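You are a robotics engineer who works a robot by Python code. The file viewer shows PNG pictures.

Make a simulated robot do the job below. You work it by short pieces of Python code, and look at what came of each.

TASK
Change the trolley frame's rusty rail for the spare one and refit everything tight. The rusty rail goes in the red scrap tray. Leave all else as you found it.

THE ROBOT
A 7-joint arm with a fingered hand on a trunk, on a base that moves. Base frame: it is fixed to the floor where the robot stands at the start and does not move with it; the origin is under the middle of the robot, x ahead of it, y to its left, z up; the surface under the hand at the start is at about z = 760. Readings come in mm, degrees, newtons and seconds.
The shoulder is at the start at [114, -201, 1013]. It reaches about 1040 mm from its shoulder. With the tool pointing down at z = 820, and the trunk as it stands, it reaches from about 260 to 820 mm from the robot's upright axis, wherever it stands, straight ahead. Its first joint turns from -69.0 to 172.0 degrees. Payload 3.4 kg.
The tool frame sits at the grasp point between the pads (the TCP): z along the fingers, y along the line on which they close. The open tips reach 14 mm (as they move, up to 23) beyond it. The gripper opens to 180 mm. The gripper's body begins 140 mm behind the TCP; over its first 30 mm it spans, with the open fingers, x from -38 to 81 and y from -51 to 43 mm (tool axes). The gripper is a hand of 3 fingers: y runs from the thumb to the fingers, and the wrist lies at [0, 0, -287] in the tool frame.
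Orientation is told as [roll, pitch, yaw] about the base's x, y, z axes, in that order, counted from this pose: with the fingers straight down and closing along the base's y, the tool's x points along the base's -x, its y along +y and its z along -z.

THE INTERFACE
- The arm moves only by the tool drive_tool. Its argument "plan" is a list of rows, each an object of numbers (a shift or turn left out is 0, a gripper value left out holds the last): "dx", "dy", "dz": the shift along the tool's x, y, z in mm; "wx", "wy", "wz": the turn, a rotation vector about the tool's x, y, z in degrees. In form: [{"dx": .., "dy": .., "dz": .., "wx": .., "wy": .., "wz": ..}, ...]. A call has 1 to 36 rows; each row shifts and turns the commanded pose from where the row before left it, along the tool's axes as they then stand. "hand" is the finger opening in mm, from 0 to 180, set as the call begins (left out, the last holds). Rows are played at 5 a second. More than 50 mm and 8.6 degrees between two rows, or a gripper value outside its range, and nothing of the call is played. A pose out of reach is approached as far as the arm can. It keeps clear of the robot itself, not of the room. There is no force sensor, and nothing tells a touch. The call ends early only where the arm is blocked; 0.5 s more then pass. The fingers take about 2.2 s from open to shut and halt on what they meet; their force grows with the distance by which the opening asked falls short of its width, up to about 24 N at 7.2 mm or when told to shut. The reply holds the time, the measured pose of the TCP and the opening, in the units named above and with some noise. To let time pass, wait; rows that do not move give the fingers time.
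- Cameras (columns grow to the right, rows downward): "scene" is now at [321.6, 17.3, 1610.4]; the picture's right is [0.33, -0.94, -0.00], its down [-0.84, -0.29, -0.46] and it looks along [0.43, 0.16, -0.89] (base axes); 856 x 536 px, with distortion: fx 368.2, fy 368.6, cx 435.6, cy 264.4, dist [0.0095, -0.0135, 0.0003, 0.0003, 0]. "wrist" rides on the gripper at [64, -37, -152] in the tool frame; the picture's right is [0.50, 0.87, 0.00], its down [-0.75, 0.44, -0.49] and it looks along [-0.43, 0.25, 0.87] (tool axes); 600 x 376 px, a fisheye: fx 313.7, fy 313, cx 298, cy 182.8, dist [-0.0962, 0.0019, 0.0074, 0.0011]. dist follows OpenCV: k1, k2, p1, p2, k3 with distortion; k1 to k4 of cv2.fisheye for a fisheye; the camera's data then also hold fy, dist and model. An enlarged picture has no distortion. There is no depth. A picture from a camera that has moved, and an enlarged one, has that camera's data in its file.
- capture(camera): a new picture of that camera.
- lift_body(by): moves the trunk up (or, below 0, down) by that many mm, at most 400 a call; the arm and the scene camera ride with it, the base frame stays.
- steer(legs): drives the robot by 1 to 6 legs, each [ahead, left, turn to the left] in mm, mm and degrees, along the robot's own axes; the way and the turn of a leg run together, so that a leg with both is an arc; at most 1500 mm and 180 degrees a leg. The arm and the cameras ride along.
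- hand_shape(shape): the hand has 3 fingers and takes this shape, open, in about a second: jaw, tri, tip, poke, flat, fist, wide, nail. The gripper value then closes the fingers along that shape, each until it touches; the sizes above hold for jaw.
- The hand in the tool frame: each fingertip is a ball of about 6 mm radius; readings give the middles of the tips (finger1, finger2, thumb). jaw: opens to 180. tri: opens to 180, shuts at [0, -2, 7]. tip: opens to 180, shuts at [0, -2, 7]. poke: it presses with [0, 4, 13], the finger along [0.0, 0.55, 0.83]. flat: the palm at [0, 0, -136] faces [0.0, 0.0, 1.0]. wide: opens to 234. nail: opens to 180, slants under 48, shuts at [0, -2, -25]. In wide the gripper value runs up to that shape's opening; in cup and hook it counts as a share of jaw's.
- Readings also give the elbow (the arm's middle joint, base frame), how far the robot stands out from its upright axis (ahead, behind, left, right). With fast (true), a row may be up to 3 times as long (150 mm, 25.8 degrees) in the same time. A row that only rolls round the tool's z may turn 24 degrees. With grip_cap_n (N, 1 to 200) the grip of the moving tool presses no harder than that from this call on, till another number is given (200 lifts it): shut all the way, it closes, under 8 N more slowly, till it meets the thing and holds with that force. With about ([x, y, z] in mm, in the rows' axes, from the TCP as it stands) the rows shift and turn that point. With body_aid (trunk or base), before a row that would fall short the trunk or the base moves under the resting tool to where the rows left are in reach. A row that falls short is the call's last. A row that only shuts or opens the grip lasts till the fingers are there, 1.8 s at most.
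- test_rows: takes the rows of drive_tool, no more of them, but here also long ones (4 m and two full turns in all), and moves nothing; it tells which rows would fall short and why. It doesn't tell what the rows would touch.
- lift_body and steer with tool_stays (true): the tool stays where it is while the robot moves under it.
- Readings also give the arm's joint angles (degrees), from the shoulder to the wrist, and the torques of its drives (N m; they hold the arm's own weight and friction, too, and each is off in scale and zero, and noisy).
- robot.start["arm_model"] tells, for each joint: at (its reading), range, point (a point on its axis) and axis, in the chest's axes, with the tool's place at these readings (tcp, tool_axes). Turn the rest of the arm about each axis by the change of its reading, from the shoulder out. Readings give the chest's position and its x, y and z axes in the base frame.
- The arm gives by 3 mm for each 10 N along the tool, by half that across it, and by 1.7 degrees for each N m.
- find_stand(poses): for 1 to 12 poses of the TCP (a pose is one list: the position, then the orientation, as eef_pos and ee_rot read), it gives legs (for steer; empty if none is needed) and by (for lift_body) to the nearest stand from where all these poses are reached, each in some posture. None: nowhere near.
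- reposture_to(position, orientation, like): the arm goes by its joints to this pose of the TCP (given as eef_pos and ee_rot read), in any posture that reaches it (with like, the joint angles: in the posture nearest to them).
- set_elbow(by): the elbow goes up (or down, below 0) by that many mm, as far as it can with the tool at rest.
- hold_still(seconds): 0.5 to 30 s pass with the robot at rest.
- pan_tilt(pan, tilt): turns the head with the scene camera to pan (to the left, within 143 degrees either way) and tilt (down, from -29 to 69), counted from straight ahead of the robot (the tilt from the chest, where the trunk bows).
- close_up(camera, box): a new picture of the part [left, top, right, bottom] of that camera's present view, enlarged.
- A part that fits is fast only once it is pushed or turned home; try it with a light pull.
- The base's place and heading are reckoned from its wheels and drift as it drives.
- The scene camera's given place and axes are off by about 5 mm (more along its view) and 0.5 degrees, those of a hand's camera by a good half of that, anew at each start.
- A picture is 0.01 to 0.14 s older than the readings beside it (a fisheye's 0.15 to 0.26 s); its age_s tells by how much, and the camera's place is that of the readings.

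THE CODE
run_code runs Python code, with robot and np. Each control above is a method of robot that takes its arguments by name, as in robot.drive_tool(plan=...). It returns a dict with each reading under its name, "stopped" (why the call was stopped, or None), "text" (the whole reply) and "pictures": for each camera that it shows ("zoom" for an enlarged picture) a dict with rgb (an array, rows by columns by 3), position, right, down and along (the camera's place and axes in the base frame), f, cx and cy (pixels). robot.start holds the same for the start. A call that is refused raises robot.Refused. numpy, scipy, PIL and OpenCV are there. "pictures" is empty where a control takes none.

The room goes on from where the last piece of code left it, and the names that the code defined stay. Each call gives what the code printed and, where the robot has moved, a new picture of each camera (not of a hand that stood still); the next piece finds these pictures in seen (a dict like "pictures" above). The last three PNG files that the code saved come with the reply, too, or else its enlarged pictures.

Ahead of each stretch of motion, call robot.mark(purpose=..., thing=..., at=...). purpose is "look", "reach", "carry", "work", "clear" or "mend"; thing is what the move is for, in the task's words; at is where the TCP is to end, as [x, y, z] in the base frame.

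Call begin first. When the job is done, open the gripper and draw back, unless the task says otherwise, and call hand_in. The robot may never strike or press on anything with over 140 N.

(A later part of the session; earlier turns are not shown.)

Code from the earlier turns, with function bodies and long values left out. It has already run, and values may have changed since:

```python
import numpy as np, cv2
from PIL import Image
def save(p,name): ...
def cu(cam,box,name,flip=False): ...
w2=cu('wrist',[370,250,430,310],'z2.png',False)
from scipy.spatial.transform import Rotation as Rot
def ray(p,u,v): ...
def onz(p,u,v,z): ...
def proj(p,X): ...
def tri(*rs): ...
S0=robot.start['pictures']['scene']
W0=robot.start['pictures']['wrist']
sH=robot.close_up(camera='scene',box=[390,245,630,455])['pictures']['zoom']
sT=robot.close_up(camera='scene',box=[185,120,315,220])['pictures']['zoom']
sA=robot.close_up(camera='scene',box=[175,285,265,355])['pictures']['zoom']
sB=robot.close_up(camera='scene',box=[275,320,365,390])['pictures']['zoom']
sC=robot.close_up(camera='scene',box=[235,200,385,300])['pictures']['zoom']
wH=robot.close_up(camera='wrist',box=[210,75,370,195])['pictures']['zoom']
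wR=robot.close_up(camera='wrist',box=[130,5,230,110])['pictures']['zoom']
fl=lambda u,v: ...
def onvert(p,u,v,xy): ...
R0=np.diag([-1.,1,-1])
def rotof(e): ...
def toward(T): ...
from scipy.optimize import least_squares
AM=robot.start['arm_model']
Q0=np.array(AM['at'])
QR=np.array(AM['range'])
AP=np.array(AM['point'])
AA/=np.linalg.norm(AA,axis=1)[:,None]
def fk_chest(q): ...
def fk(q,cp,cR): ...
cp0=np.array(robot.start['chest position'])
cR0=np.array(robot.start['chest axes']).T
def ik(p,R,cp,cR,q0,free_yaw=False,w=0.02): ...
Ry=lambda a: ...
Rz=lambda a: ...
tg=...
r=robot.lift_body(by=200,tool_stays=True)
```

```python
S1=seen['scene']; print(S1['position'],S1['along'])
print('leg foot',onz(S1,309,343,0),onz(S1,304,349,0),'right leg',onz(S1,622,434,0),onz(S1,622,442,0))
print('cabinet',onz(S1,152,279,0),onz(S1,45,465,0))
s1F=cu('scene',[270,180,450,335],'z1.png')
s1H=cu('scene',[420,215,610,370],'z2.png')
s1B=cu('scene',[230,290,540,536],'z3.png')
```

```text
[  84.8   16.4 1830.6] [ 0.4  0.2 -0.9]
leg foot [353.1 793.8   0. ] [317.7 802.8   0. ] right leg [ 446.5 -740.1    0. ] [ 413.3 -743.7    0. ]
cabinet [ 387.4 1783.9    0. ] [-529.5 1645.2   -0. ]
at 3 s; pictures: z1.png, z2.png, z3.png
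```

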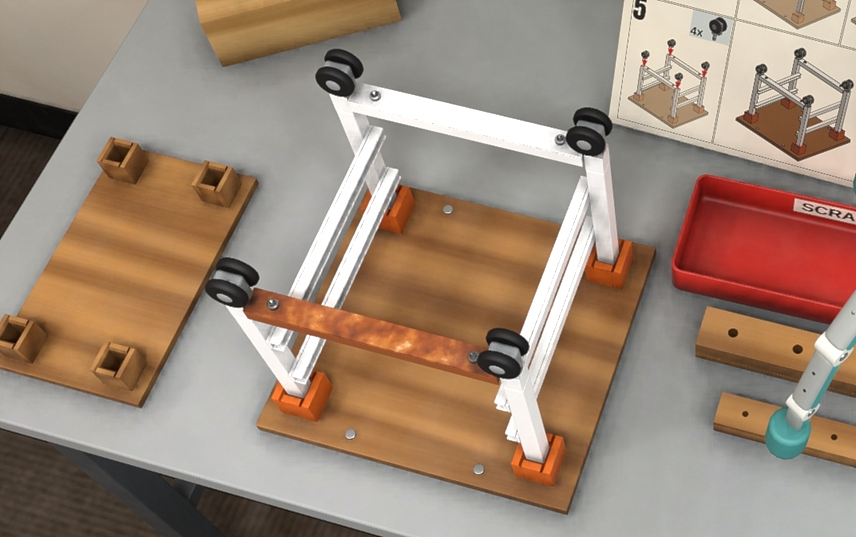

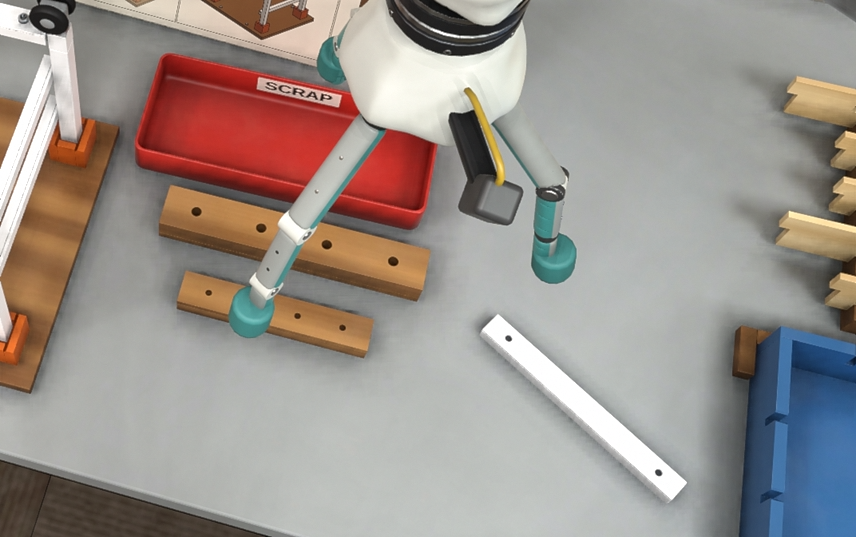

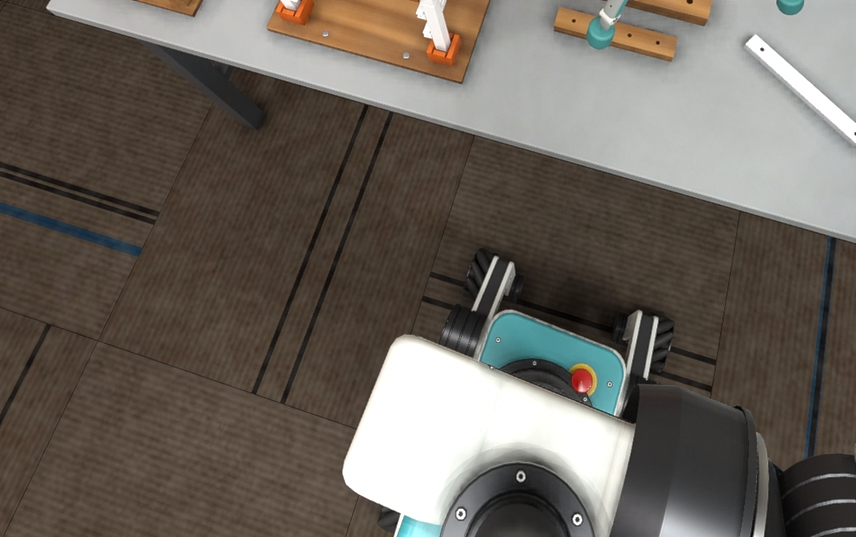

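```python
print('screws',tri(ray(sA,403,277),ray(s1F,272,302)),tri(ray(sB,266,192),ray(s1F,473,356)))
print('spare',tri(ray(sH,506,327),ray(s1H,508,338)),tri(ray(sH,660,476),ray(s1H,658,473)))
print('cstrip',tri(ray(sH,195,193),ray(s1H,196,212)),'sstrip',tri(ray(sH,204,279),ray(s1H,208,293)))
print('hubs',tri(ray(sA,224,275),ray(s1F,224,296)),tri(ray(sB,317,263),ray(s1F,498,371)))
cp1=np.array(r['chest position'])-np.array([-2.2,-2.3,0]); cR1=np.array(r['chest axes']).T
print('elbow max', np.linalg.norm(fk_chest([100,20,-80,2,0,0,0])[2][5]-AP[1]), np.linalg.norm(fk_chest([100,20,-80,144,0,0,0])[2][5]-AP[1]))
tg={'castL':[394,497,995],'castR':[407,277,995],'drvL':[395,469,1170],'drvR':[405,305,1170],'hold':[575,150,810],'spare':[515,-210,765],'yel':[812,661,1010],'grn':[760,728,1050]}
for bx,by,th in [(60,570,20),(50,570,25),(60,560,15)]:
    print(bx,by,th, 'shoulder',np.array([bx,by,0])+Rz(th)@(cp1+cR1@AP[1]))
    for k,p in tg.items():
        q,e=ik(np.array(p,float),R0,np.array([bx,by,0])+Rz(th)@cp1,Rz(th)@cR1,np.array([100,30,-70,80,-40,90,0.]),True)
        print('  ',k,q,round(e,1))
```

```text
screws (array([393.6, 460. , 978.6]), [0.92, 0.92]) (array([404.1, 301.4, 973.5]), [1.21, 1.21])
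spare (array([ 552.5, -145.9,  768.8]), [0.05, 0.05]) (array([ 477.3, -289.3,  766.1]), [0.1, 0.1])
cstrip (array([574.6, 150.2, 779.3]), [0.57, 0.57]) sstrip (array([503.6, 115.4, 776.6]), [0.56, 0.56])
hubs (array([378.5, 484.3, 999.7]), [0.46, 0.46]) (array([390.7, 272.5, 996.6]), [1.61, 1.61])
elbow max 744.0357830861319 298.5324127878794
60 570 20 shoulder [ 162.1  395.4 1214.5]
   castL [ 116.1   64.4 -102.2  138.5  -77.    88.5   11.8] 0.0
   castR [ 57.5 120.7 -54.  135.6 -74.7  80.8   5.2] 0.0
   drvL [ 142.6   64.7 -102.7  126.6  -53.6  103.3  -45. ] 0.0
   drvR [ 44.2 127.8 -18.8 125.  -51.1  95.1 -37.6] 0.0
   hold [ 14.2 105.  -46.1  96.2 -76.4  55.1 -23.8] 0.0
   spare [ -3.3  94.2 -69.3  36.8 -16.8  58.6  41.8] 0.0
   yel [ 104.    19.4 -105.4   35.5  -74.5   91.8   48. ] 0.0
   grn [ 108.9   15.1 -108.    41.3  -69.6   92.7   48. ] 0.0
50 570 25 shoulder [ 167.   405.  1214.5]
   castL [ 116.4   71.3 -102.   139.8  -77.4   91.    12.7] 0.0
   castR [ 67.5 125.3 -62.9 135.5 -75.8  83.7   0.1] 0.0
   drvL [ 144.    69.8 -102.8  127.4  -54.2  106.9  -46.9] 0.0
   drvR [ 52.  130.  -26.2 125.  -52.3  97.5 -41.5] 0.0
   hold [ 30.  107.9 -64.4  96.1 -74.7  53.5 -31.7] 0.0
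   spare [-10.8  95.8 -82.9  39.2   8.   56.7  38.6] 0.0
   yel [ 104.8   26.6 -105.8   39.3  -75.3   91.6   45.4] 0.0
   grn [ 109.7   22.1 -108.4   44.9  -70.7   92.7   45.9] 0.0
60 560 15 shoulder [ 146.5  377.2 1214.5]
   castL [ 115.5   56.1 -102.3  135.   -76.6   85.9    8.3] 0.0
   castR [ 39.5 115.7 -36.8 134.5 -73.5  77.6   6.6] 0.0
   drvL [ 140.8   57.9 -103.   123.9  -53.7   99.4  -44.4] 0.0
   drvR [ 170.    81.1 -129.8  122.9  -60.4  115.   -64.8] 10.0
   hold [-10.4  99.9 -14.6  95.1 -81.8  61.3  40.9] 0.0
   spare [ 13.   89.4 -57.2  35.2 -49.   64.4  44.4] 0.0
   yel [ 102.     7.5 -103.9   22.5  -74.9   93.5   59.9] 0.0
   grn [ 107.     4.4 -106.9   30.2  -69.5   94.4   55.1] 0.0
at 3 s; pictures: none, as the robot has not moved
```

```python
from PIL import ImageDraw
ST=r
def pose(s=None):
    s=s or ST; return np.array(s['eef_pos'],float),rotof(s['ee_rot'])
def tips(s=None):
    s=s or ST; p,R=pose(s); return [p+R@np.array(t) for t in s['fingertips']]
def zoomat(cam,X,half,pic=None):
    pic=pic or robot.capture(camera=cam)['pictures'][cam]
    u,v=proj(pic,X); W,H=(856,536) if cam=='scene' else (600,376)
    hw,hh=(half*1.6,half) if cam=='scene' else (half,half)
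    b=[max(0,u-hw),max(0,v-hh),min(W,u+hw),min(H,v+hh)]
    return robot.close_up(camera=cam,box=[int(round(x)) for x in b])['pictures']['zoom']
def draw(p,pts,rad=None,col=(255,0,255)):
    im=Image.fromarray(p['rgb']); d=ImageDraw.Draw(im)
    for X in pts:
        u,v=proj(p,X); d.line([u-4,v,u+4,v],fill=col); d.line([u,v-4,u,v+4],fill=col)
        if rad:
            rr=rad*p['f']/((np.array(X)-p['position'])@p['along']); d.ellipse([u-rr,v-rr,u+rr,v+rr],outline=col)
    return np.array(im)
ims=[draw(zoomat('wrist',t,35,seen['wrist']),[t],6) for t in tips()]
save(np.hstack(ims),'z1.png')
bx,by,th=60,570,20
q=np.array(ST['joint angles'])
for s in np.linspace(0,1,6):
    q,e=ik(pose()[0],pose()[1],np.array([bx*s,by*s,0])+Rz(th*s)@cp1,Rz(th*s)@cR1,q,False,w=0.002); print(q,round(e,1))
```

```text
[ 139.6   23.8 -115.4   96.4  -48.4   84.1  150.6] 0.0
[ 140.3   45.6 -113.9  106.8  -56.3   92.7  149. ] 0.0
[ 144.2   67.1 -113.7  111.4  -63.2  105.6  141.9] 0.0
[ 170.    80.3 -137.8  108.5  -70.1  115.   129.4] 29.6
[ 170.    78.9 -147.    92.6  -79.5  115.   114.3] 145.6
[ 157.3   70.6 -147.     2.   -95.8  115.    30.5] 196.6
at 3 s; pictures: z1.png
```

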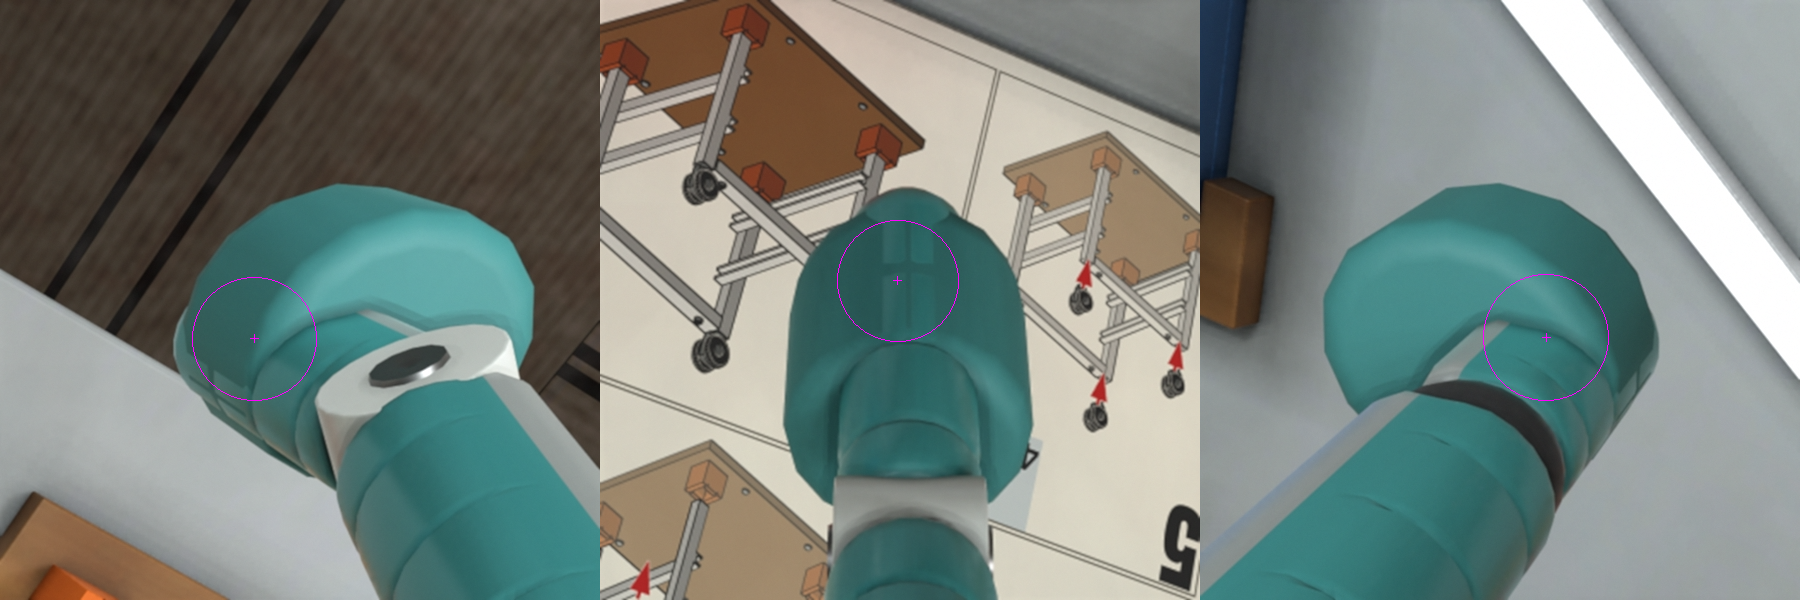

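```python
def rodr(a,t):
    K=np.array([[0,-a[2],a[1]],[a[2],0,-a[0]],[-a[1],a[0],0]]); return np.eye(3)+np.sin(t)*K+(1-np.cos(t))*K@K
TCPc=np.array(AM['tcp']); TAX=np.array(AM['tool_axes']).T
def fk_chest(q):
    R=np.eye(3);t=np.zeros(3); pts=[]
    for i in range(7):
        pts.append(R@AP[i]+t)
        Ri=rodr(AA[i],np.radians(q[i]-Q0[i]))
        t=R@(AP[i]-Ri@AP[i])+t; R=R@Ri
    return R@TCPc+t, R@TAX, pts
def swivel(pts):
    s,e,w=pts[1],pts[3],pts[5]; a=(w-s)/np.linalg.norm(w-s)
    up=np.array([0,0,1.])-a*a[2]; up/=np.linalg.norm(up); rt=np.cross(a,up)
    return np.degrees(np.arctan2((e-s)@rt,(e-s)@up))
def iksw(p,psi,cp,cR,q0):
    def res(q6):
        pp,RR,pts=fk(np.r_[q6,0],cp,cR)
        return np.r_[pp-p,(RR[:,2]-[0,0,-1])*200,((swivel(pts)-psi+180)%360-180)*2]
    s=least_squares(res,q0[:6],max_nfev=60)
    return np.r_[s.x,0],np.linalg.norm(s.fun)
def scan(p,cp,cR):
    out=[];q=np.array([80,80,-70,100,-70,80,0.])
    for psi in range(30,151,15):
        q,e=iksw(np.array(p,float),psi,cp,cR,q if not out or out[-1][2]<1 else np.array([80,80,-70,100,-70,80,0.]))
        m=np.minimum(q-QR[:,0],QR[:,1]-q)[:6]
        out.append((psi,q.copy(),e,m.min(),m.argmin()+1))
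    return out
for h,cx,pit in [(200,21,3.2),(330,5,0)]:
    print('h',h)
    for k,p in tg.items():
        o=scan(p,np.array([bx,by,0])+Rz(th)@np.array([cx,0,1016+h]),Rz(th)@Ry(pit))
        print('  %6s'%k,' '.join(('%d:%4.0f(j%d)'%(a[0],a[3],a[4]) if a[2]<1 else '%d:  x   '%a[0]) for a in o))
print(swivel(fk(ST['joint angles'],cp1,cR1)[2]))
```

```text
h 200
   castL 30: -28(j3) 45: -17(j3) 60:  -1(j3) 75:   5(j4) 90:   6(j4) 105:   6(j4) 120:  -7(j6) 135: -22(j6) 150: -37(j6)
   castR 30:  -7(j2) 45:   4(j2) 60:   8(j4) 75:   8(j4) 90:   9(j4) 105:   8(j6) 120:  -7(j6) 135: -22(j6) 150: -37(j6)
    drvL 30: -33(j3) 45: -25(j1) 60: -16(j1) 75:  -0(j1) 90:  12(j6) 105:   1(j6) 120: -10(j6) 135: -20(j6) 150: -30(j6)
    drvR 30: -21(j2) 45:  -9(j2) 60:   4(j2) 75:  17(j2) 90:  11(j6) 105:   0(j6) 120: -11(j6) 135: -64(j1) 150: -69(j1)
    hold 30:  24(j2) 45:  34(j2) 60:  44(j2) 75:  45(j6) 90:  12(j3) 105:   3(j3) 120:   4(j3) 135:  -4(j1) 150: -13(j1)
   spare 30:  36(j4) 45:  30(j3) 60: -15(j3) 75: -13(j3) 90:  -1(j3) 105:  11(j1) 120:   2(j1) 135:  -6(j1) 150: -14(j1)
     yel 30: -21(j3) 45:  -4(j3) 60:  14(j3) 75:  25(j6) 90:  19(j6) 105:  12(j6) 120:   6(j6) 135:   1(j6) 150:  -4(j6)
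     grn 30: -15(j3) 45:   0(j3) 60:  18(j3) 75:  23(j6) 90:  16(j6) 105:   9(j6) 120:   2(j6) 135:  -4(j6) 150:  -9(j6)
h 330
   castL 30: -20(j3) 45: -10(j3) 60:   5(j3) 75:   8(j4) 90:   8(j4) 105:   8(j4) 120:  -1(j6) 135: -14(j6) 150: -27(j6)
   castR 30:  10(j4) 45:  11(j4) 60:  11(j4) 75:  11(j4) 90:  10(j4) 105:  10(j4) 120:  -1(j6) 135: -14(j6) 150: -27(j6)
    drvL 30: -35(j3) 45: -25(j3) 60: -11(j3) 75:   8(j4) 90:   9(j4) 105:   6(j6) 120:  -8(j6) 135: -22(j6) 150: -36(j6)
    drvR 30: -10(j2) 45:   2(j2) 60:  10(j4) 75:  10(j4) 90:  11(j4) 105:   6(j6) 120:  -8(j6) 135: -22(j6) 150: -37(j6)
    hold 30:  11(j1) 45:  10(j1) 60: -31(j1) 75:-132(j1) 90:-135(j1) 105:-132(j1) 120:-128(j1) 135:-123(j1) 150:-117(j1)
   spare 30:  x    45:  x    60:  x    75:  x    90:  x    105:  x    120:  x    135:  x    150:  x   
     yel 30: -24(j3) 45:  -8(j3) 60:  11(j3) 75:  27(j4) 90:  26(j4) 105:  23(j6) 120:  18(j6) 135:  12(j5) 150:  -5(j5)
     grn 30: -18(j3) 45:  -2(j3) 60:  16(j3) 75:  33(j6) 90:  26(j6) 105:  19(j6) 120:  12(j6) 135:   7(j6) 150:   1(j5)
73.13549306155429
at 3 s; pictures: none, as the robot has not moved
```

```python
S1=seen['scene']
s1A=zoomat('scene',[392,480,985],22,S1); s1Bc=zoomat('scene',[405,285,985],22,S1)
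s1C=zoomat('scene',[606,300,985],22,S1); s1D=zoomat('scene',[597,490,985],22,S1)
s1T=zoomat('scene',[790,700,900],36,S1); s1S=zoomat('scene',[540,80,780],36,S1)
save(np.hstack([s1A['rgb'],s1Bc['rgb']]),'z1.png'); save(np.hstack([s1D['rgb'],s1C['rgb']]),'z2.png'); save(np.hstack([s1T['rgb'],s1S['rgb']]),'z3.png')
print(s1A['f'])
```

```text
4493.1
at 3 s; pictures: z1.png, z2.png, z3.png
```

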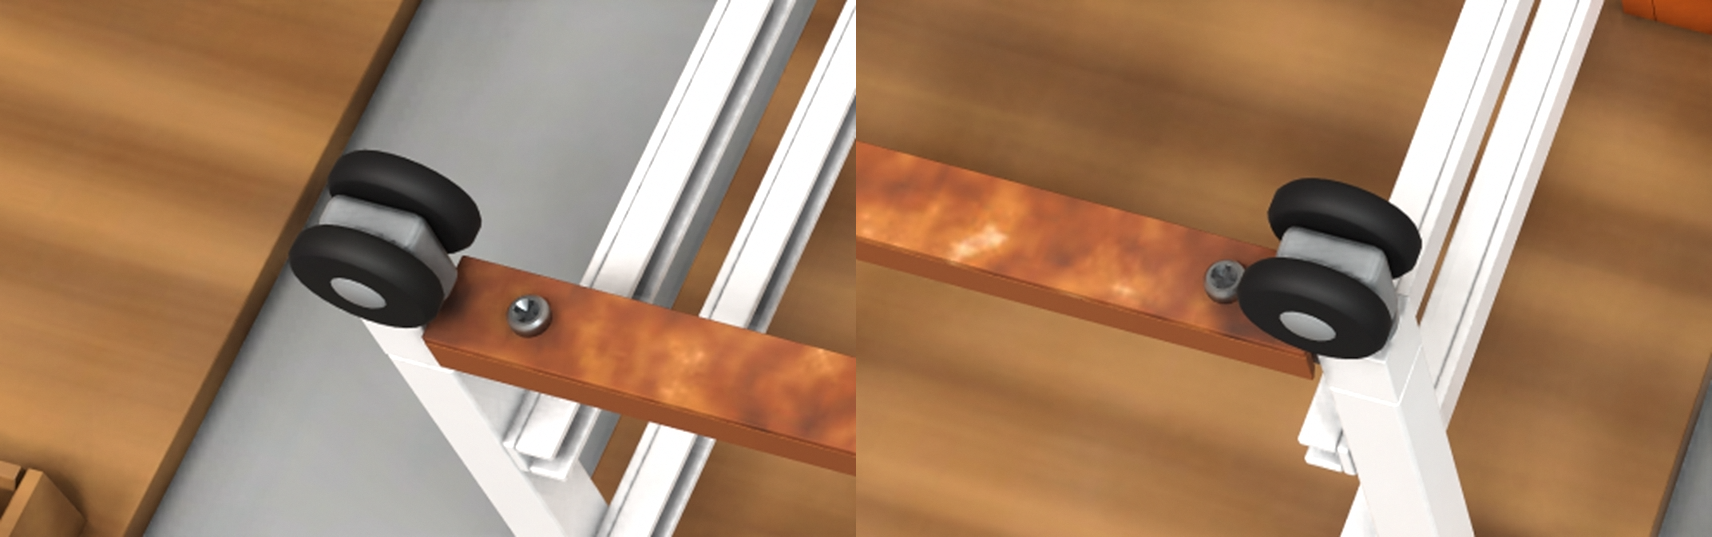

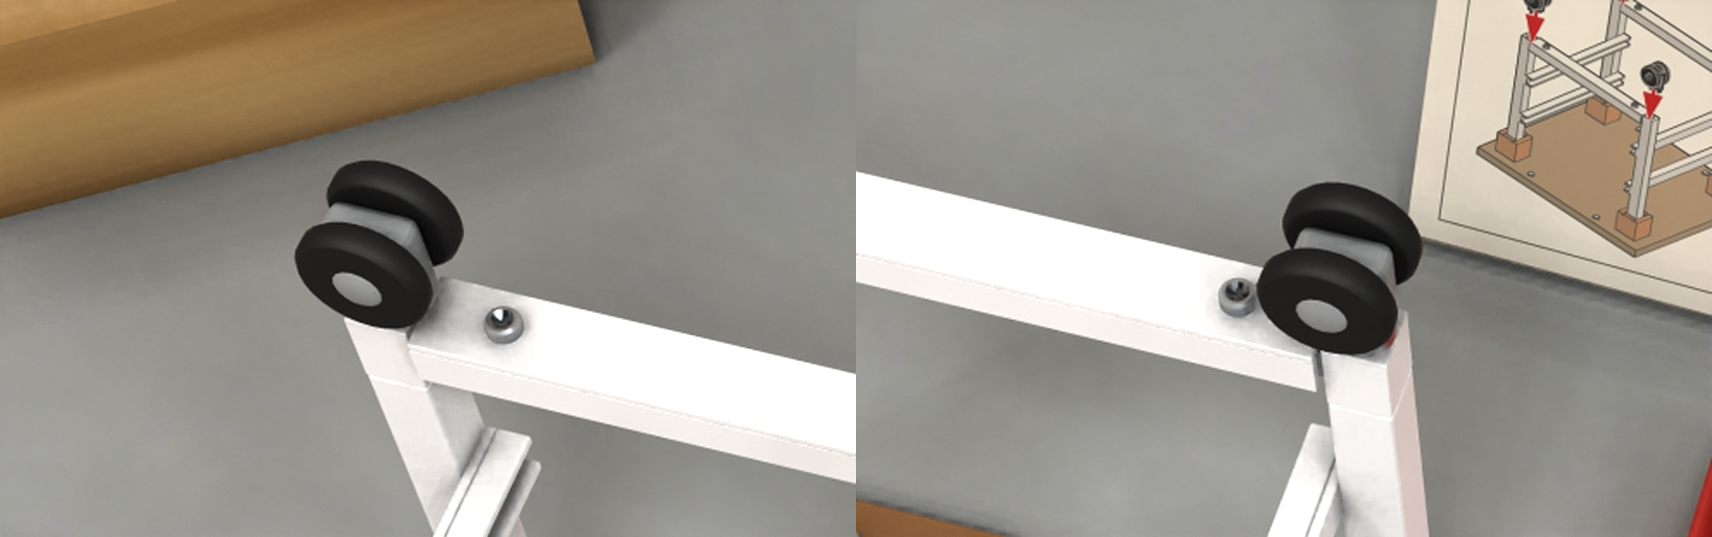

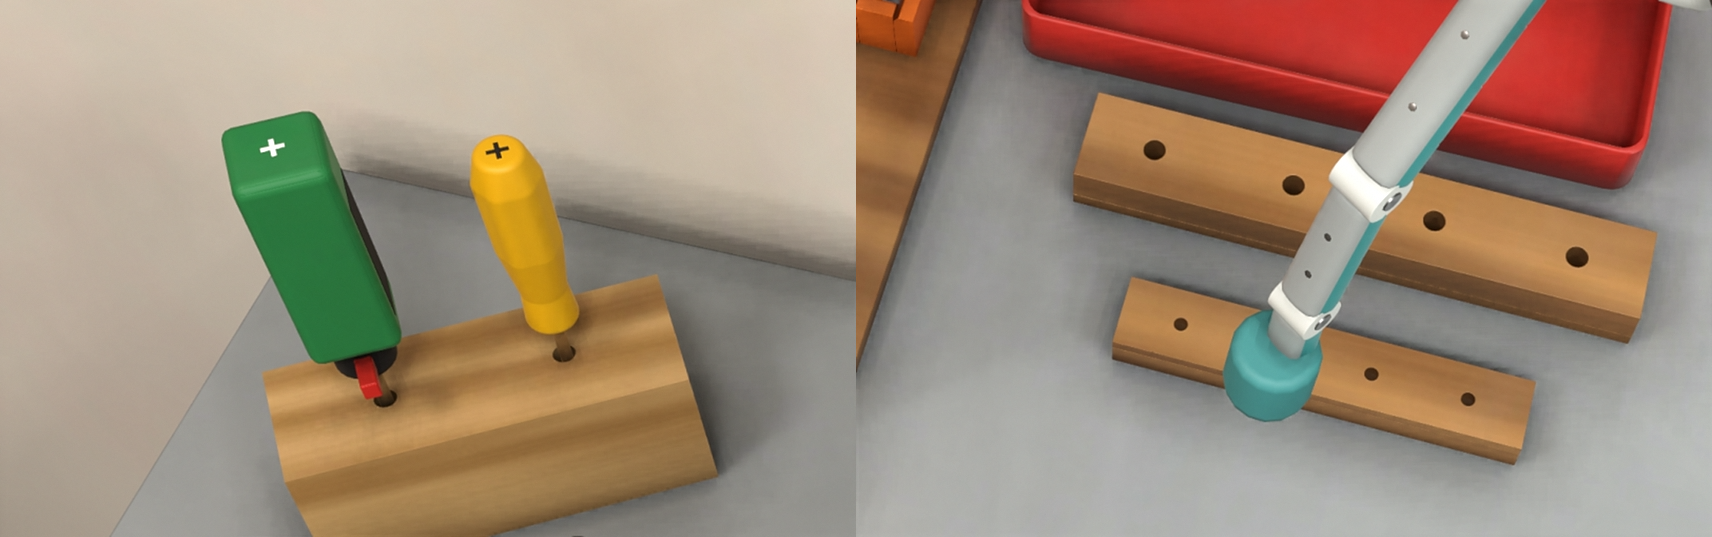

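```python
t=np.radians(20); V=np.array([[np.sin(t)/t,-(1-np.cos(t))/t],[(1-np.cos(t))/t,np.sin(t)/t]])
l1=np.linalg.solve(V,[25,250]); l2=Rz(-20)[:2,:2]@np.array([33,322])
print(l1,l2)
robot.mark(purpose='reach',thing='caster on the rusty rail',at=[465,720,1166])
r=robot.steer(legs=[[float(l1[0]),float(l1[1]),20.0],[float(l2[0]),float(l2[1]),0.0]]); print(r['text'])
r=robot.pan_tilt(pan=-32,tilt=62); ST=r; print(r['text'])
```

```text
[ 68.4 243.1] [141.1 291.3]
time: 7.2
eef_pos: [456.8, 741.9, 1167.2]
ee_rot: [0.3, 0.1, 20.8]
gripper_width: 179.7
shape: jaw
fingertips: [[83.1, 47.6, 7.1], [-82.8, 48.1, 6.9], [-0.1, -96.2, 6.9]]
joint angles: [127.5, 25.9, -98.5, 95.6, -58.8, 94.0, 158.6]
joint torques: [20.91, -0.42, 7.03, -4.13, 0.97, -0.18, -0.06]
elbow: [488.1, 391.3, 1415.8]
trunk travel left (down, up): [-323.0, 220.0]
robot x, y, heading: [52.3, 587.8, 20.5]
stands out: [543.0, 289.0, 263.0, 417.0]
chest position: [73.6, 591.9, 1215.3]
chest axes: [[0.9329, 0.3555, -0.0573], [-0.3559, 0.9345, 0.0033], [0.0547, 0.0173, 0.9984]]
head pan, tilt: [19.2, 62.4]
time: 8.8
eef_pos: [456.9, 743.7, 1167.2]
ee_rot: [0.2, 0.1, 20.8]
gripper_width: 179.7
shape: jaw
fingertips: [[83.1, 47.6, 7.1], [-82.8, 48.1, 6.9], [-0.1, -96.2, 6.9]]
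joint angles: [127.5, 25.5, -98.5, 95.4, -58.7, 94.0, 158.7]
joint torques: [21.08, 0.61, 7.01, -3.86, 0.86, -0.13, -0.07]
elbow: [486.8, 392.5, 1414.2]
trunk travel left (down, up): [-323.0, 220.0]
robot x, y, heading: [52.3, 587.8, 20.5]
stands out: [543.0, 290.0, 263.0, 414.0]
chest position: [73.2, 592.4, 1215.3]
chest axes: [[0.9329, 0.3555, -0.0571], [-0.3559, 0.9345, 0.0028], [0.0543, 0.0177, 0.9984]]
head pan, tilt: [-32.1, 62.0]
at 9 s; pictures: scene, wrist
```

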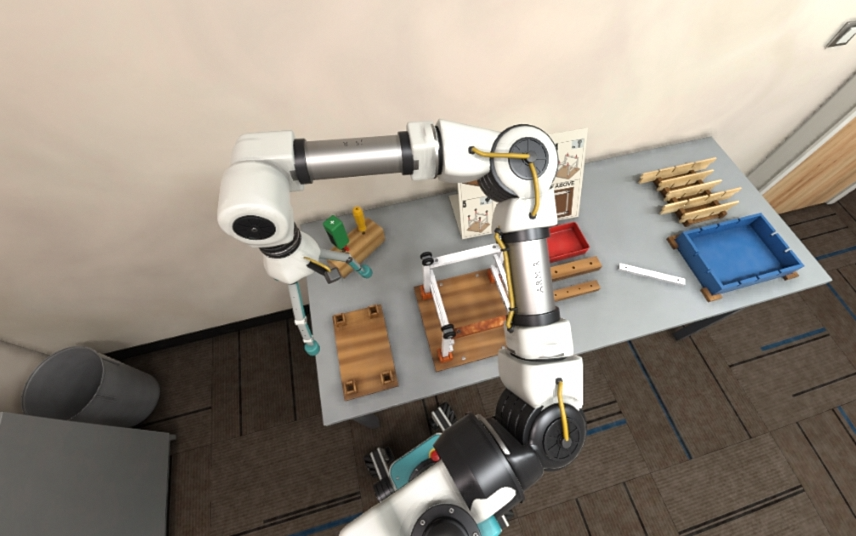

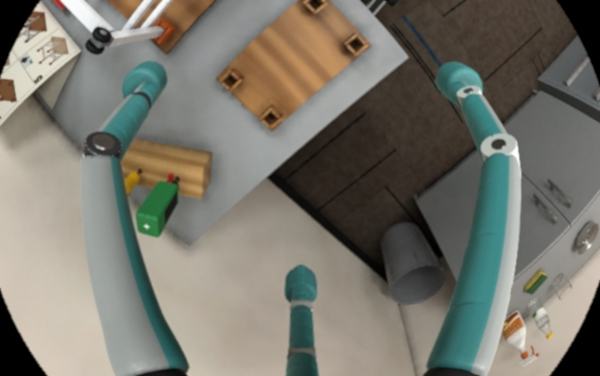

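```python
S2=seen['scene'];W2=seen['wrist']; ST2=ST
w2T=zoomat('wrist',[775,705,900],55,W2)
w2G=zoomat('wrist',[760,728,860],22,W2)
s2T=zoomat('scene',[790,700,900],36,S2)
s2A=zoomat('scene',[392,480,985],22,S2)
s2D=zoomat('scene',[597,490,985],22,S2)
s2R=zoomat('scene',[515,-215,770],26,S2)
s2S=zoomat('scene',[540,40,780],26,S2)
save(np.hstack([w2T['rgb'][::-1,::-1],w2G['rgb'][::-1,::-1]]),'z1.png')
save(np.hstack([s2T['rgb'],s2A['rgb']]),'z2.png')
save(np.hstack([s2S['rgb'],s2R['rgb']]),'z3.png')
```

```text
at 9 s; pictures: z1.png, z2.png, z3.png
```

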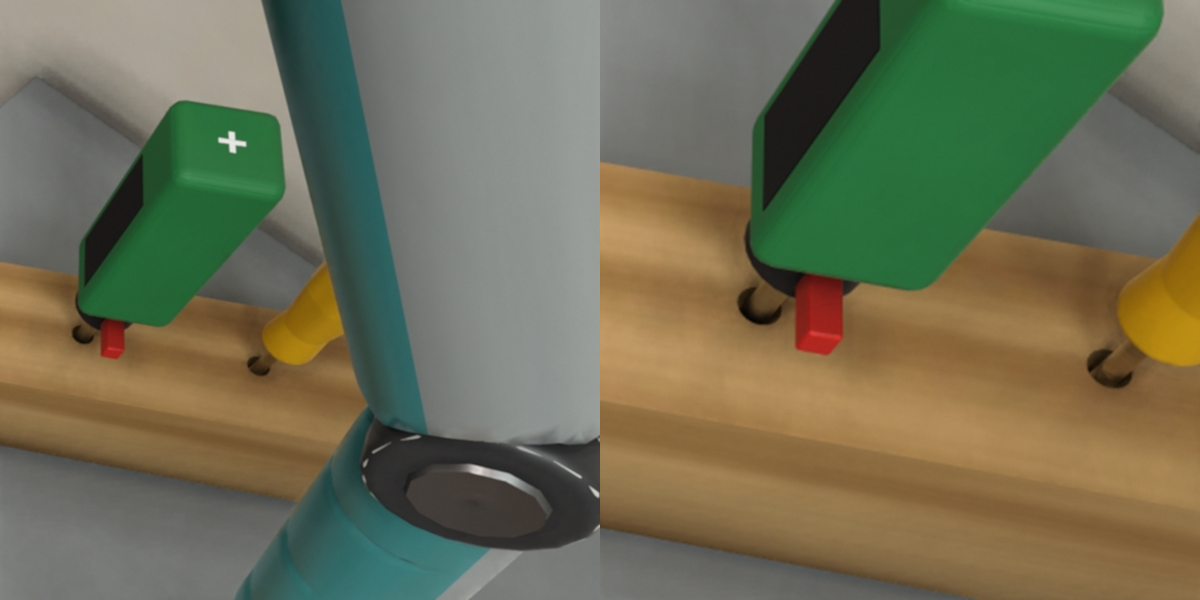

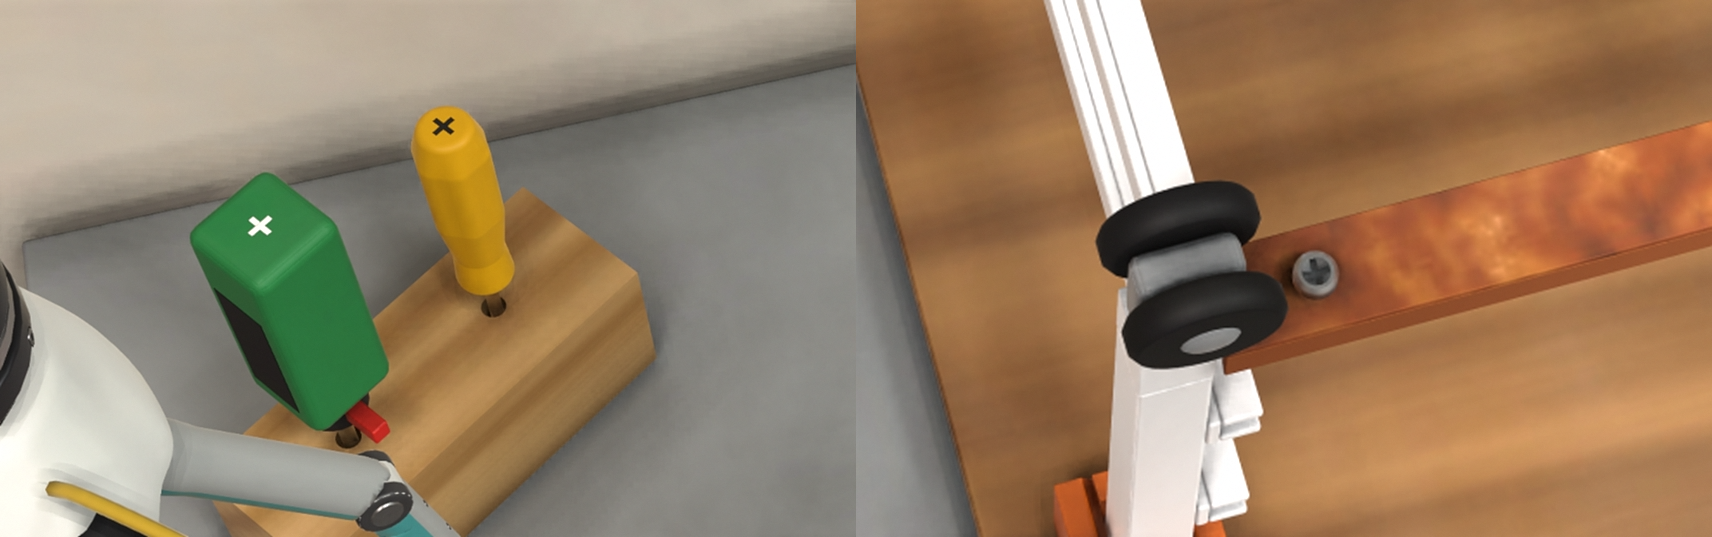

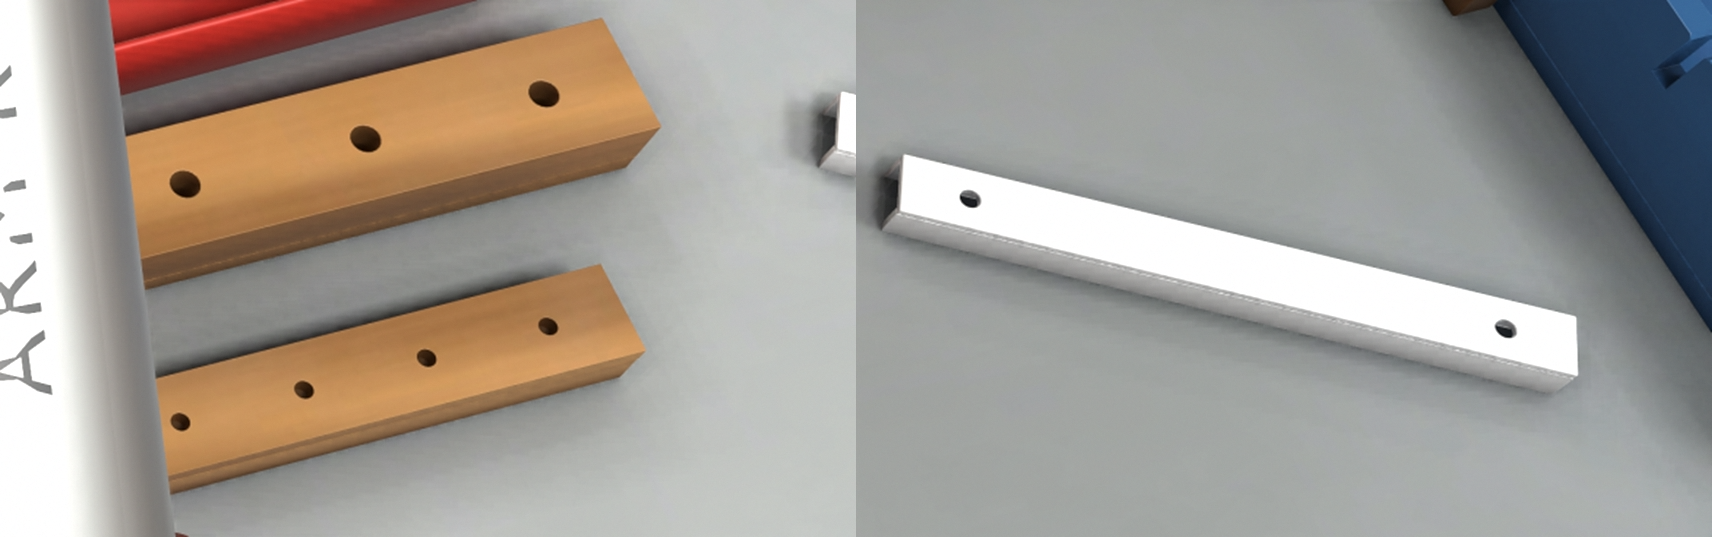

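```python
np.set_printoptions(precision=2,suppress=True)
for i in range(4):
    c=robot.capture(camera='wrist'); p=c['pictures']['wrist']
    print(list(c.keys()) if i==0 else '', c.get('eef_pos'),c.get('ee_rot'),p['position'],p['along']*100,p['right']*100,p['age_s'])
for i in range(3):
    c=robot.capture(camera='scene'); p=c['pictures']['scene']
    print(p['position'],p['along']*100,p['right']*100,p['age_s'])
print(W2['position'],W2['along']*100, w2T['position'])
p,R=pose(); print(R.T@(W2['position']-p), R.T@W2['along'],R.T@W2['right'])
p,R=pose(robot.start); print(R.T@(W0['position']-p), R.T@W0['along'],R.T@W0['right'])
print(robot.test_rows(plan=[dict(dz=0.0)])['text'])
```

```text
['stopped', 'text', 'taken', 'pictures'] None None [ 411.5  686.7 1319.5] [ 30.89  38.26 -87.07] [-77.47  63.23   0.3 ] 0.214
 None None [ 411.5  686.7 1319.5] [ 30.89  38.26 -87.07] [-77.47  63.23   0.3 ] 0.214
 None None [ 411.5  686.7 1319.5] [ 30.89  38.26 -87.07] [-77.47  63.23   0.3 ] 0.214
 None None [ 411.5  686.7 1319.5] [ 30.89  38.26 -87.07] [-77.47  63.23   0.3 ] 0.214
[ 141.3  578.8 1830.6] [ 45.64  -8.99 -88.52] [-19.46 -98.09  -0.07] 0.1
[ 141.3  578.8 1830.6] [ 45.64  -8.99 -88.52] [-19.46 -98.09  -0.07] 0.1
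[ 141.3  578.8 1830.6] [ 45.64  -8.99 -88.52] [-19.46 -98.09  -0.07] 0.1
[ 411.5  686.7 1319.5] [ 30.89  38.26 -87.07] [ 411.5  686.7 1319.5]
[  62.95  -36.63 -152.32] [-0.43  0.24  0.87] [0.5  0.87 0.  ]
[  62.26  -35.64 -151.35] [-0.43  0.24  0.87] [0.5  0.87 0.  ]
every row is in reach
fingertips at the last pose, as now bent (base frame): [[361.0, 760.0, 1162.0], [516.0, 819.0, 1162.0], [489.0, 655.0, 1162.0]]
at 9 s; pictures: scene, wrist
```

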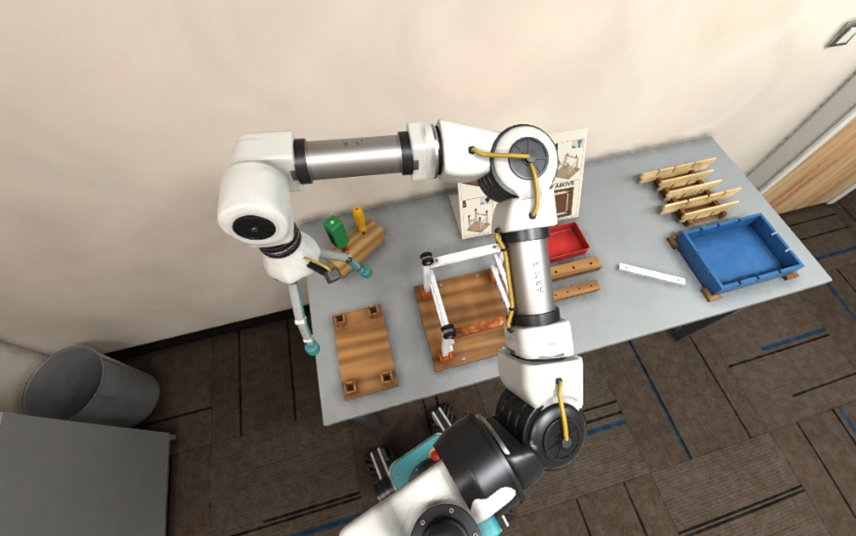

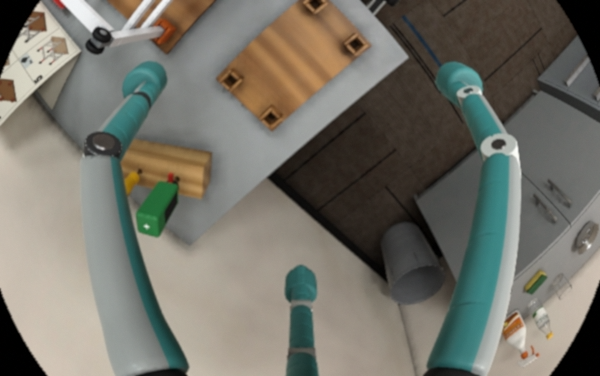

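```python
from scipy import ndimage as ndi
def camR(p): 
    M=np.array([p['right'],p['down'],p['along']],float).T
    U,_,Vt=np.linalg.svd(M); return U@Vt
# nominal wrist mount
WP=np.array([64.0,-36.95,-152.0])
_a=np.radians(29.5); _al=np.array([-np.sin(_a)*np.cos(np.radians(30)),np.sin(_a)*.5,np.cos(_a)]); _rt=np.array([.5,np.sqrt(3)/2,0])
WR=np.array([_rt,np.cross(_al,_rt),_al]).T
def tool_from_cam(w):
    R=camR(w)@WR.T; return np.array(w['position'])-R@WP, R
def eul(R): return Rot.from_matrix(R@R0.T).as_euler('xyz',degrees=True)
for w,s in ((W0,robot.start),(W2,ST2)):
    p,R=tool_from_cam(w); print(p,eul(R),s['eef_pos'],s['ee_rot'])
OBS=[]
def add(name,z,full,cam,stand,u,v,sig=1.0):
    o,d=ray(z,u,v); Rf=camR(full)
    OBS.append(dict(n=name,cam=cam,stand=stand,o=o,R=Rf,d=Rf.T@d,sig=max(sig/z['f'],0.00035 if cam=='scene' else 0.0005),vid=id(full)))
def blob(z,u,v,rad,dark=True,show=False):
    g=z['rgb'].astype(float).mean(2); u0,v0=int(round(u)),int(round(v)); R_=int(rad)
    ys,xs=np.mgrid[max(0,v0-R_):min(g.shape[0],v0+R_+1),max(0,u0-R_):min(g.shape[1],u0+R_+1)]
    P=g[ys,xs]; P=P if dark else -P
    ring=np.hypot(xs-u,ys-v)>0.85*rad; bg=np.median(P[ring]); fg=np.percentile(P[np.hypot(xs-u,ys-v)<0.4*rad],30)
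    m=ndi.binary_fill_holes(P<bg-(bg-fg)*0.35); lab,_=ndi.label(m); k=lab[np.unravel_index(np.argmin(np.hypot(xs-u,ys-v)+1e3*(~m)),m.shape)]
    m=lab==k; return xs[m].mean(),ys[m].mean(),2*np.sqrt(m.sum()/np.pi)
def addb(name,z,full,cam,stand,u,v,rad,dark=True):
    a,b,dia=blob(z,u,v,rad,dark)
    if np.hypot(a-u,b-v)>3: print('blob moved',name,u,v,a,b,dia); a,b=u,v
    add(name,z,full,cam,stand,a,b)
for z,L in [(sA,[('scrL',403,277),('hubL',224,275)]),(sB,[('scrR',266,192),('hubR',317,263)]),(sC,[('scrFL',213,163),('hubFL',110,148),('hubFR',646,285)]),(sT,[('ytop',443,107),('gtop',206,103)])]:
    for n,u,v in L: add(n,z,S0,'scene',0,u,v,1.5)
for n,u,v in [('c1',195,193),('c2',258,210),('s1',204,279),('s2',248,291),('s4',338,316),('r1',506,327),('r2',660,476)]: addb(n,sH,S0,'scene',0,u,v,9)
for z,L in [(s1A,[('scrL',526,309),('hubL',357,293)]),(s1Bc,[('scrR',368,276),('hubR',452,326)]),(s1D,[('scrFL',501,317),('hubFL',357,289)]),(s1C,[('scrFR',382,291),('hubFR',465,316)]),(s1T,[('gtop',272,147),('ytop',497,151)])]:
    for n,u,v in L: add(n,z,S1,'scene',0,u,v,1.5)
for n,u,v in [('c1',298,150),('c2',437,185),('c3',578,220),('c4',721,257),('s1',325,324),('s3',515,374),('s4',612,399)]: addb(n,s1S,S1,'scene',0,u,v,18)
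for n,u,v in [('r1',508,338),('r2',658,473)]: addb(n,s1H,S1,'scene',0,u,v,8)
for n,u,v in [('c1',439,432),('c2',342,389),('c3',241,343),('c4',136,295),('s1',452,297),('s2',385,264),('s3',316,231),('s4',245,196)]: addb(n,wH,W0,'wrist',0,u,v,14)
for n,u,v in [('r1',455,505),('r2',206,182)]: addb(n,wR,W0,'wrist',0,u,v,13)
add('hubFR',w2,W0,'wrist',0,289,225,2)
add('gtop',s2T,S2,'scene',1,260,225);add('ytop',s2T,S2,'scene',1,443,126)
add('scrL',s2A,S2,'scene',1,460,270,1.5);add('hubL',s2A,S2,'scene',1,355,340,1.5)
for n,u,v in [('c2',185,184),('c3',366,139),('c4',544,94),('s1',180,422),('s2',304,390),('s3',426,358),('s4',548,326)]: addb(n,s2S,S2,'scene',1,u,v,22)
add('r1',s2R,S2,'scene',1,114,199);add('r2',s2R,S2,'scene',1,649,328)
add('gtop',w2T,W2,'wrist',1,599-232,599-142)
LM={}; CAL=np.zeros(15)
def corr(ob,c):
    k=0 if ob['cam']=='scene' else 6
    o=ob['o']+ob['R']@c[k:k+3]; d=ob['R']@Rot.from_rotvec(np.radians(c[k+3:k+6])).apply(ob['d'])
    if ob['stand']==0:
        M=rodr([0,0,1],np.radians(c[14])); o=M@o+[c[12],c[13],0]; d=M@d
    return o,d
def BA(verbose=True):
    global CAL
    names=sorted({o['n'] for o in OBS if sum(x['n']==o['n'] for x in OBS)>1})
    obs=[o for o in OBS if o['n'] in names]
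    X0=np.array([LM[n] if n in LM else tri(*[corr(o,CAL) for o in obs if o['n']==n])[0] for n in names])
    pri=np.array([4,4,7,.4,.4,.4, 2.5,2.5,4,.25,.25,.25, 15,15,1.0])
    idx=[names.index(o['n']) for o in obs]
    O=np.array([o['o'] for o in obs]);RR=np.array([o['R'] for o in obs]);D=np.array([o['d'] for o in obs])
    isw=np.array([o['cam']=='wrist' for o in obs]); st0=np.array([o['stand']==0 for o in obs]); sg=np.array([o['sig'] for o in obs])
    def rays(c):
        t=np.where(isw[:,None],c[6:9],c[0:3]); d=np.where(isw[:,None],Rot.from_rotvec(np.radians(c[9:12])).apply(D),Rot.from_rotvec(np.radians(c[3:6])).apply(D))
        o=O+np.einsum('nij,nj->ni',RR,t); d=np.einsum('nij,nj->ni',RR,d)
        M=rodr([0,0,1],np.radians(c[14])); o=np.where(st0[:,None],o@M.T+[c[12],c[13],0],o); d=np.where(st0[:,None],d@M.T,d)
        return o,d
    def err(x):
        o,d=rays(x[:15]); v=x[15:].reshape(-1,3)[idx]-o; return np.cross(v,d),np.linalg.norm(v,axis=1)
    def res(x):
        e,L=err(x); return np.r_[(e/np.hypot(L*sg,0.12)[:,None]).ravel(),x[:15]/pri]
    s=least_squares(res,np.r_[CAL,X0.ravel()],loss='soft_l1',f_scale=2.0)
    CAL=s.x[:15]; sd=np.sqrt(np.diag(np.linalg.inv(s.jac.T@s.jac))); e,L=err(s.x); en=np.linalg.norm(e,axis=1)
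    for i,n in enumerate(names):
        LM[n]=s.x[15+3*i:18+3*i]
        if verbose is True or (verbose and n in verbose): print(n,LM[n],'sd',sd[15+3*i:18+3*i],'res',np.array([en[j] for j in range(len(obs)) if idx[j]==i]))
    print('scene',CAL[:6],'wrist',CAL[6:12],'odo',CAL[12:]);print(' sd',sd[:15])
BA()
```

```text
[ 435.19    3.2  1167.41] [ 0.02  0.01 -0.01] [433.2, 2.1, 1168.0] [0.1, 0.1, 0.0]
[ 457.8   744.15 1167.44] [ 0.13  0.13 20.78] [456.9, 743.7, 1167.2] [0.2, 0.1, 20.8]
c1 [584.15 162.36 784.09] sd [2.39 1.8  4.89] res [0.18 0.03 0.05]
c2 [588.91 102.44 783.45] sd [2.14 1.76 3.91] res [0.05 0.07 0.06 0.08]
c3 [593.55  42.4  783.33] sd [2.24 1.8  3.95] res [0.06 0.05 0.05]
c4 [598.2  -17.67 783.21] sd [2.33 1.85 4.01] res [0.05 0.09 0.06]
gtop [764.66 746.89 981.55] sd [2.03 2.41 4.06] res [0.11 0.06 0.06 0.11]
hubFL [584.8  510.29 990.79] sd [2.25 2.72 4.62] res [0.09 0.04]
hubFR [599.85 298.08 992.59] sd [2.04 1.94 3.92] res [0.08 0.04 0.03]
hubL [385.06 495.35 990.91] sd [1.55 1.7  3.6 ] res [0.08 0.14 0.07]
hubR [400.64 282.97 992.24] sd [1.81 1.96 3.96] res [0.01 0.01]
r1 [ 568.55 -131.71  769.53] sd [2.46 2.06 4.31] res [0.05 0.2  0.09 0.07]
r2 [ 495.66 -274.41  769.73] sd [2.51 2.5  4.59] res [0.28 0.07 0.17 0.19]
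s1 [516.66 127.14 775.61] sd [1.99 1.68 3.85] res [0.23 0.05 0.03 0.01]
s2 [519.67  87.19 775.66] sd [2.06 1.73 3.92] res [0.2  0.07 0.  ]
s3 [522.74  47.14 775.59] sd [2.11 1.73 3.91] res [0.05 0.07 0.01]
s4 [525.8    7.12 775.56] sd [2.17 1.77 3.95] res [0.13 0.07 0.05 0.02]
scrFL [601.38 486.59 969.85] sd [2.4  2.74 4.82] res [0.27 0.11]
scrL [400.62 470.38 971.82] sd [1.58 1.69 3.61] res [0.13 0.06 0.06]
scrR [413.39 311.23 969.67] sd [1.8  1.98 4.04] res [0.08 0.06]
ytop [820.97 680.17 950.84] sd [2.07 2.42 4.1 ] res [0.11 0.17 0.07]
scene [ 0.4   0.64  8.3   0.24 -0.01 -0.46] wrist [-2.17  0.45 -2.17  0.01 -0.13 -0.24] odo [7.54 6.9  0.5 ]
 sd [2.65 2.12 3.06 0.07 0.06 0.13 2.1  1.86 3.13 0.19 0.17 0.13 1.59 1.18
 0.04]
at 9 s; pictures: none, as the robot has not moved
```

```python
from scipy.interpolate import CubicSpline
def Ryaw(y): return Rz(y)@R0
CMD=[np.array([457.8,744.15,1167.44]),tool_from_cam(W2)[1]]
def rows_between(poses,start=None):
    p,R=start or CMD; rows=[]
    for p2,R2 in poses:
        d=R.T@(p2-p); w=np.degrees(Rot.from_matrix(R.T@R2).as_rotvec())
        rows.append({k:round(float(x),3) for k,x in zip(['dx','dy','dz','wx','wy','wz'],np.r_[d,w])}); p,R=p2,R2
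    return rows
def path(wps,yaw=None,R=None,v=42,w=8.0,rnd=40,nmin=1,start=None,turn=(0,1),ease=True):
    """polyline through wps with rounded corners; orientation slerps over the part 'turn' of the way"""
    p0,Ra=start or CMD
    Rb=Ra if (yaw is None and R is None) else (R if R is not None else Ryaw(yaw))
    P=[p0]+[np.array(x,float) for x in wps]; dense=[P[0]]
    rl=list(rnd) if hasattr(rnd,'__len__') else [rnd]*len(P)
    for i in range(1,len(P)-1):
        a,b,c=P[i-1],P[i],P[i+1]; la,lc=np.linalg.norm(b-a),np.linalg.norm(c-b)
        ra=min(rl[i-1],la*(0.95 if i==1 else .5)); rc=min(rl[i-1],lc*(0.95 if i==len(P)-2 else .5))
        A=b+(a-b)/la*ra; C=b+(c-b)/lc*rc
        for t in np.linspace(0,1,12): dense.append((1-t)**2*A+2*t*(1-t)*b+t*t*C)
    dense.append(P[-1]); dense=np.array(dense)
    s=np.r_[0,np.cumsum(np.linalg.norm(np.diff(dense,axis=0),axis=1)+1e-9)]; L=s[-1]
    rv=Rot.from_matrix(Ra.T@Rb).as_rotvec(); ang=np.degrees(np.linalg.norm(rv))
    n=max(nmin,1)
    while True:
        k=np.arange(n); wt=np.minimum(1,np.minimum((k+1)/2.5,(n-k)/3.0)) if ease else np.ones(n); f=np.cumsum(wt)/wt.sum()
        g=np.clip((f-turn[0])/(turn[1]-turn[0]),0,1)
        if np.diff(np.r_[0,f]).max()*L<=v and np.diff(np.r_[0,g]).max()*ang<=w: break
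        n+=1
    return [(np.array([np.interp(x*L,s,dense[:,j]) for j in range(3)]),Ra@Rot.from_rotvec(rv*y).as_matrix()) for x,y in zip(f,g)]
LOG=[]
def after(r):
    global ST,WC,SC,TP,TR
    ST=r; WC=robot.capture(camera='wrist')['pictures']['wrist']; SC=robot.capture(camera='scene')['pictures']['scene']
    TP,TR=tool_from_cam(WC); LOG.append((r['time'],TP,TR,np.array(r['eef_pos']),CMD[0].copy(),r['joint angles'],r['joint torques']))
    print('t',r['time'],'stop',r['stopped'],'| tcp',TP,eul(TR),'| read',r['eef_pos'],'| err',TP-CMD[0],eul(TR)-eul(CMD[1]),'| w',r['gripper_width'])
    print('   q',r['joint angles'],'tq',r['joint torques'],'tips',r['fingertips'],'chest',r['chest position'])
def run(poses,test=True,**kw):
    global CMD
    for i in range(0,len(poses),36):
        part=poses[i:i+36]; rows=rows_between(part)
        if test:
            t=robot.test_rows(plan=rows)['text']
            if not t.startswith('every row'): print('NOT RUN:',t); return None
        r=robot.drive_tool(plan=rows,**kw); CMD=[part[-1][0].copy(),part[-1][1].copy()]
        if r['stopped'] or 'short' in r['text']: print(r['text']); break
    after(r); return r
def chest(s=None):
    s=s or ST; return np.array(s['chest position']),np.array(s['chest axes']).T
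def q7for(p,yaw,psi=85):
    cp,cR=chest(); q,e=iksw(np.array(p,float),psi,cp,cR,np.array([80,80,-70,100,-70,80,0.]))
    R=fk(q,cp,cR)[1]; y0=eul(R)[2]; q[6]=(y0-yaw+180)%360-180; return q,round(e,1)
for n,p,ps in [('castL',[399,496,1000],85),('castR',[414,284,1000],85),('hold',[584,162,820],60),('hold2',[589,102,820],60),('scr',[516,127,790],60),('yel',[821,680,940],80),('drvL',[400,470,1130],90),('drvR',[413,311,1130],90),('spare',[532,-203,770],40)]:
    print(n,q7for(p,0,ps))
```

```text
castL (array([ 124.27,   68.92, -110.18,  137.98,  -75.91,   88.19,  177.68]), np.float64(0.0))
castR (array([ 69.62, 117.3 , -60.95, 132.84, -76.9 ,  88.67, 128.88]), np.float64(0.0))
hold (array([ 18.08, 104.28, -47.52,  93.87, -76.18,  58.03, 102.94]), np.float64(0.0))
hold2 (array([ 27.83, 103.97, -58.25,  86.15, -72.81,  59.19,  92.48]), np.float64(0.0))
scr (array([ 51.24, 107.89, -83.18,  99.37, -82.07,  55.45, 100.6 ]), np.float64(0.0))
yel (array([  98.1 ,   18.33, -105.83,   31.01,  -75.31,   86.91,  122.42]), np.float64(0.0))
drvL (array([ 146.71,   69.73, -112.57,  130.01,  -58.32,  100.44,  170.4 ]), np.float64(0.0))
drvR (array([ 53.96, 115.96, -26.73, 126.23, -60.63, 101.01, 133.11]), np.float64(0.0))
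spare (array([-89.49,  93.85,   8.82,  25.37,  -7.  ,  64.62,  27.64]), np.float64(0.0))
at 9 s; pictures: none, as the robot has not moved
```

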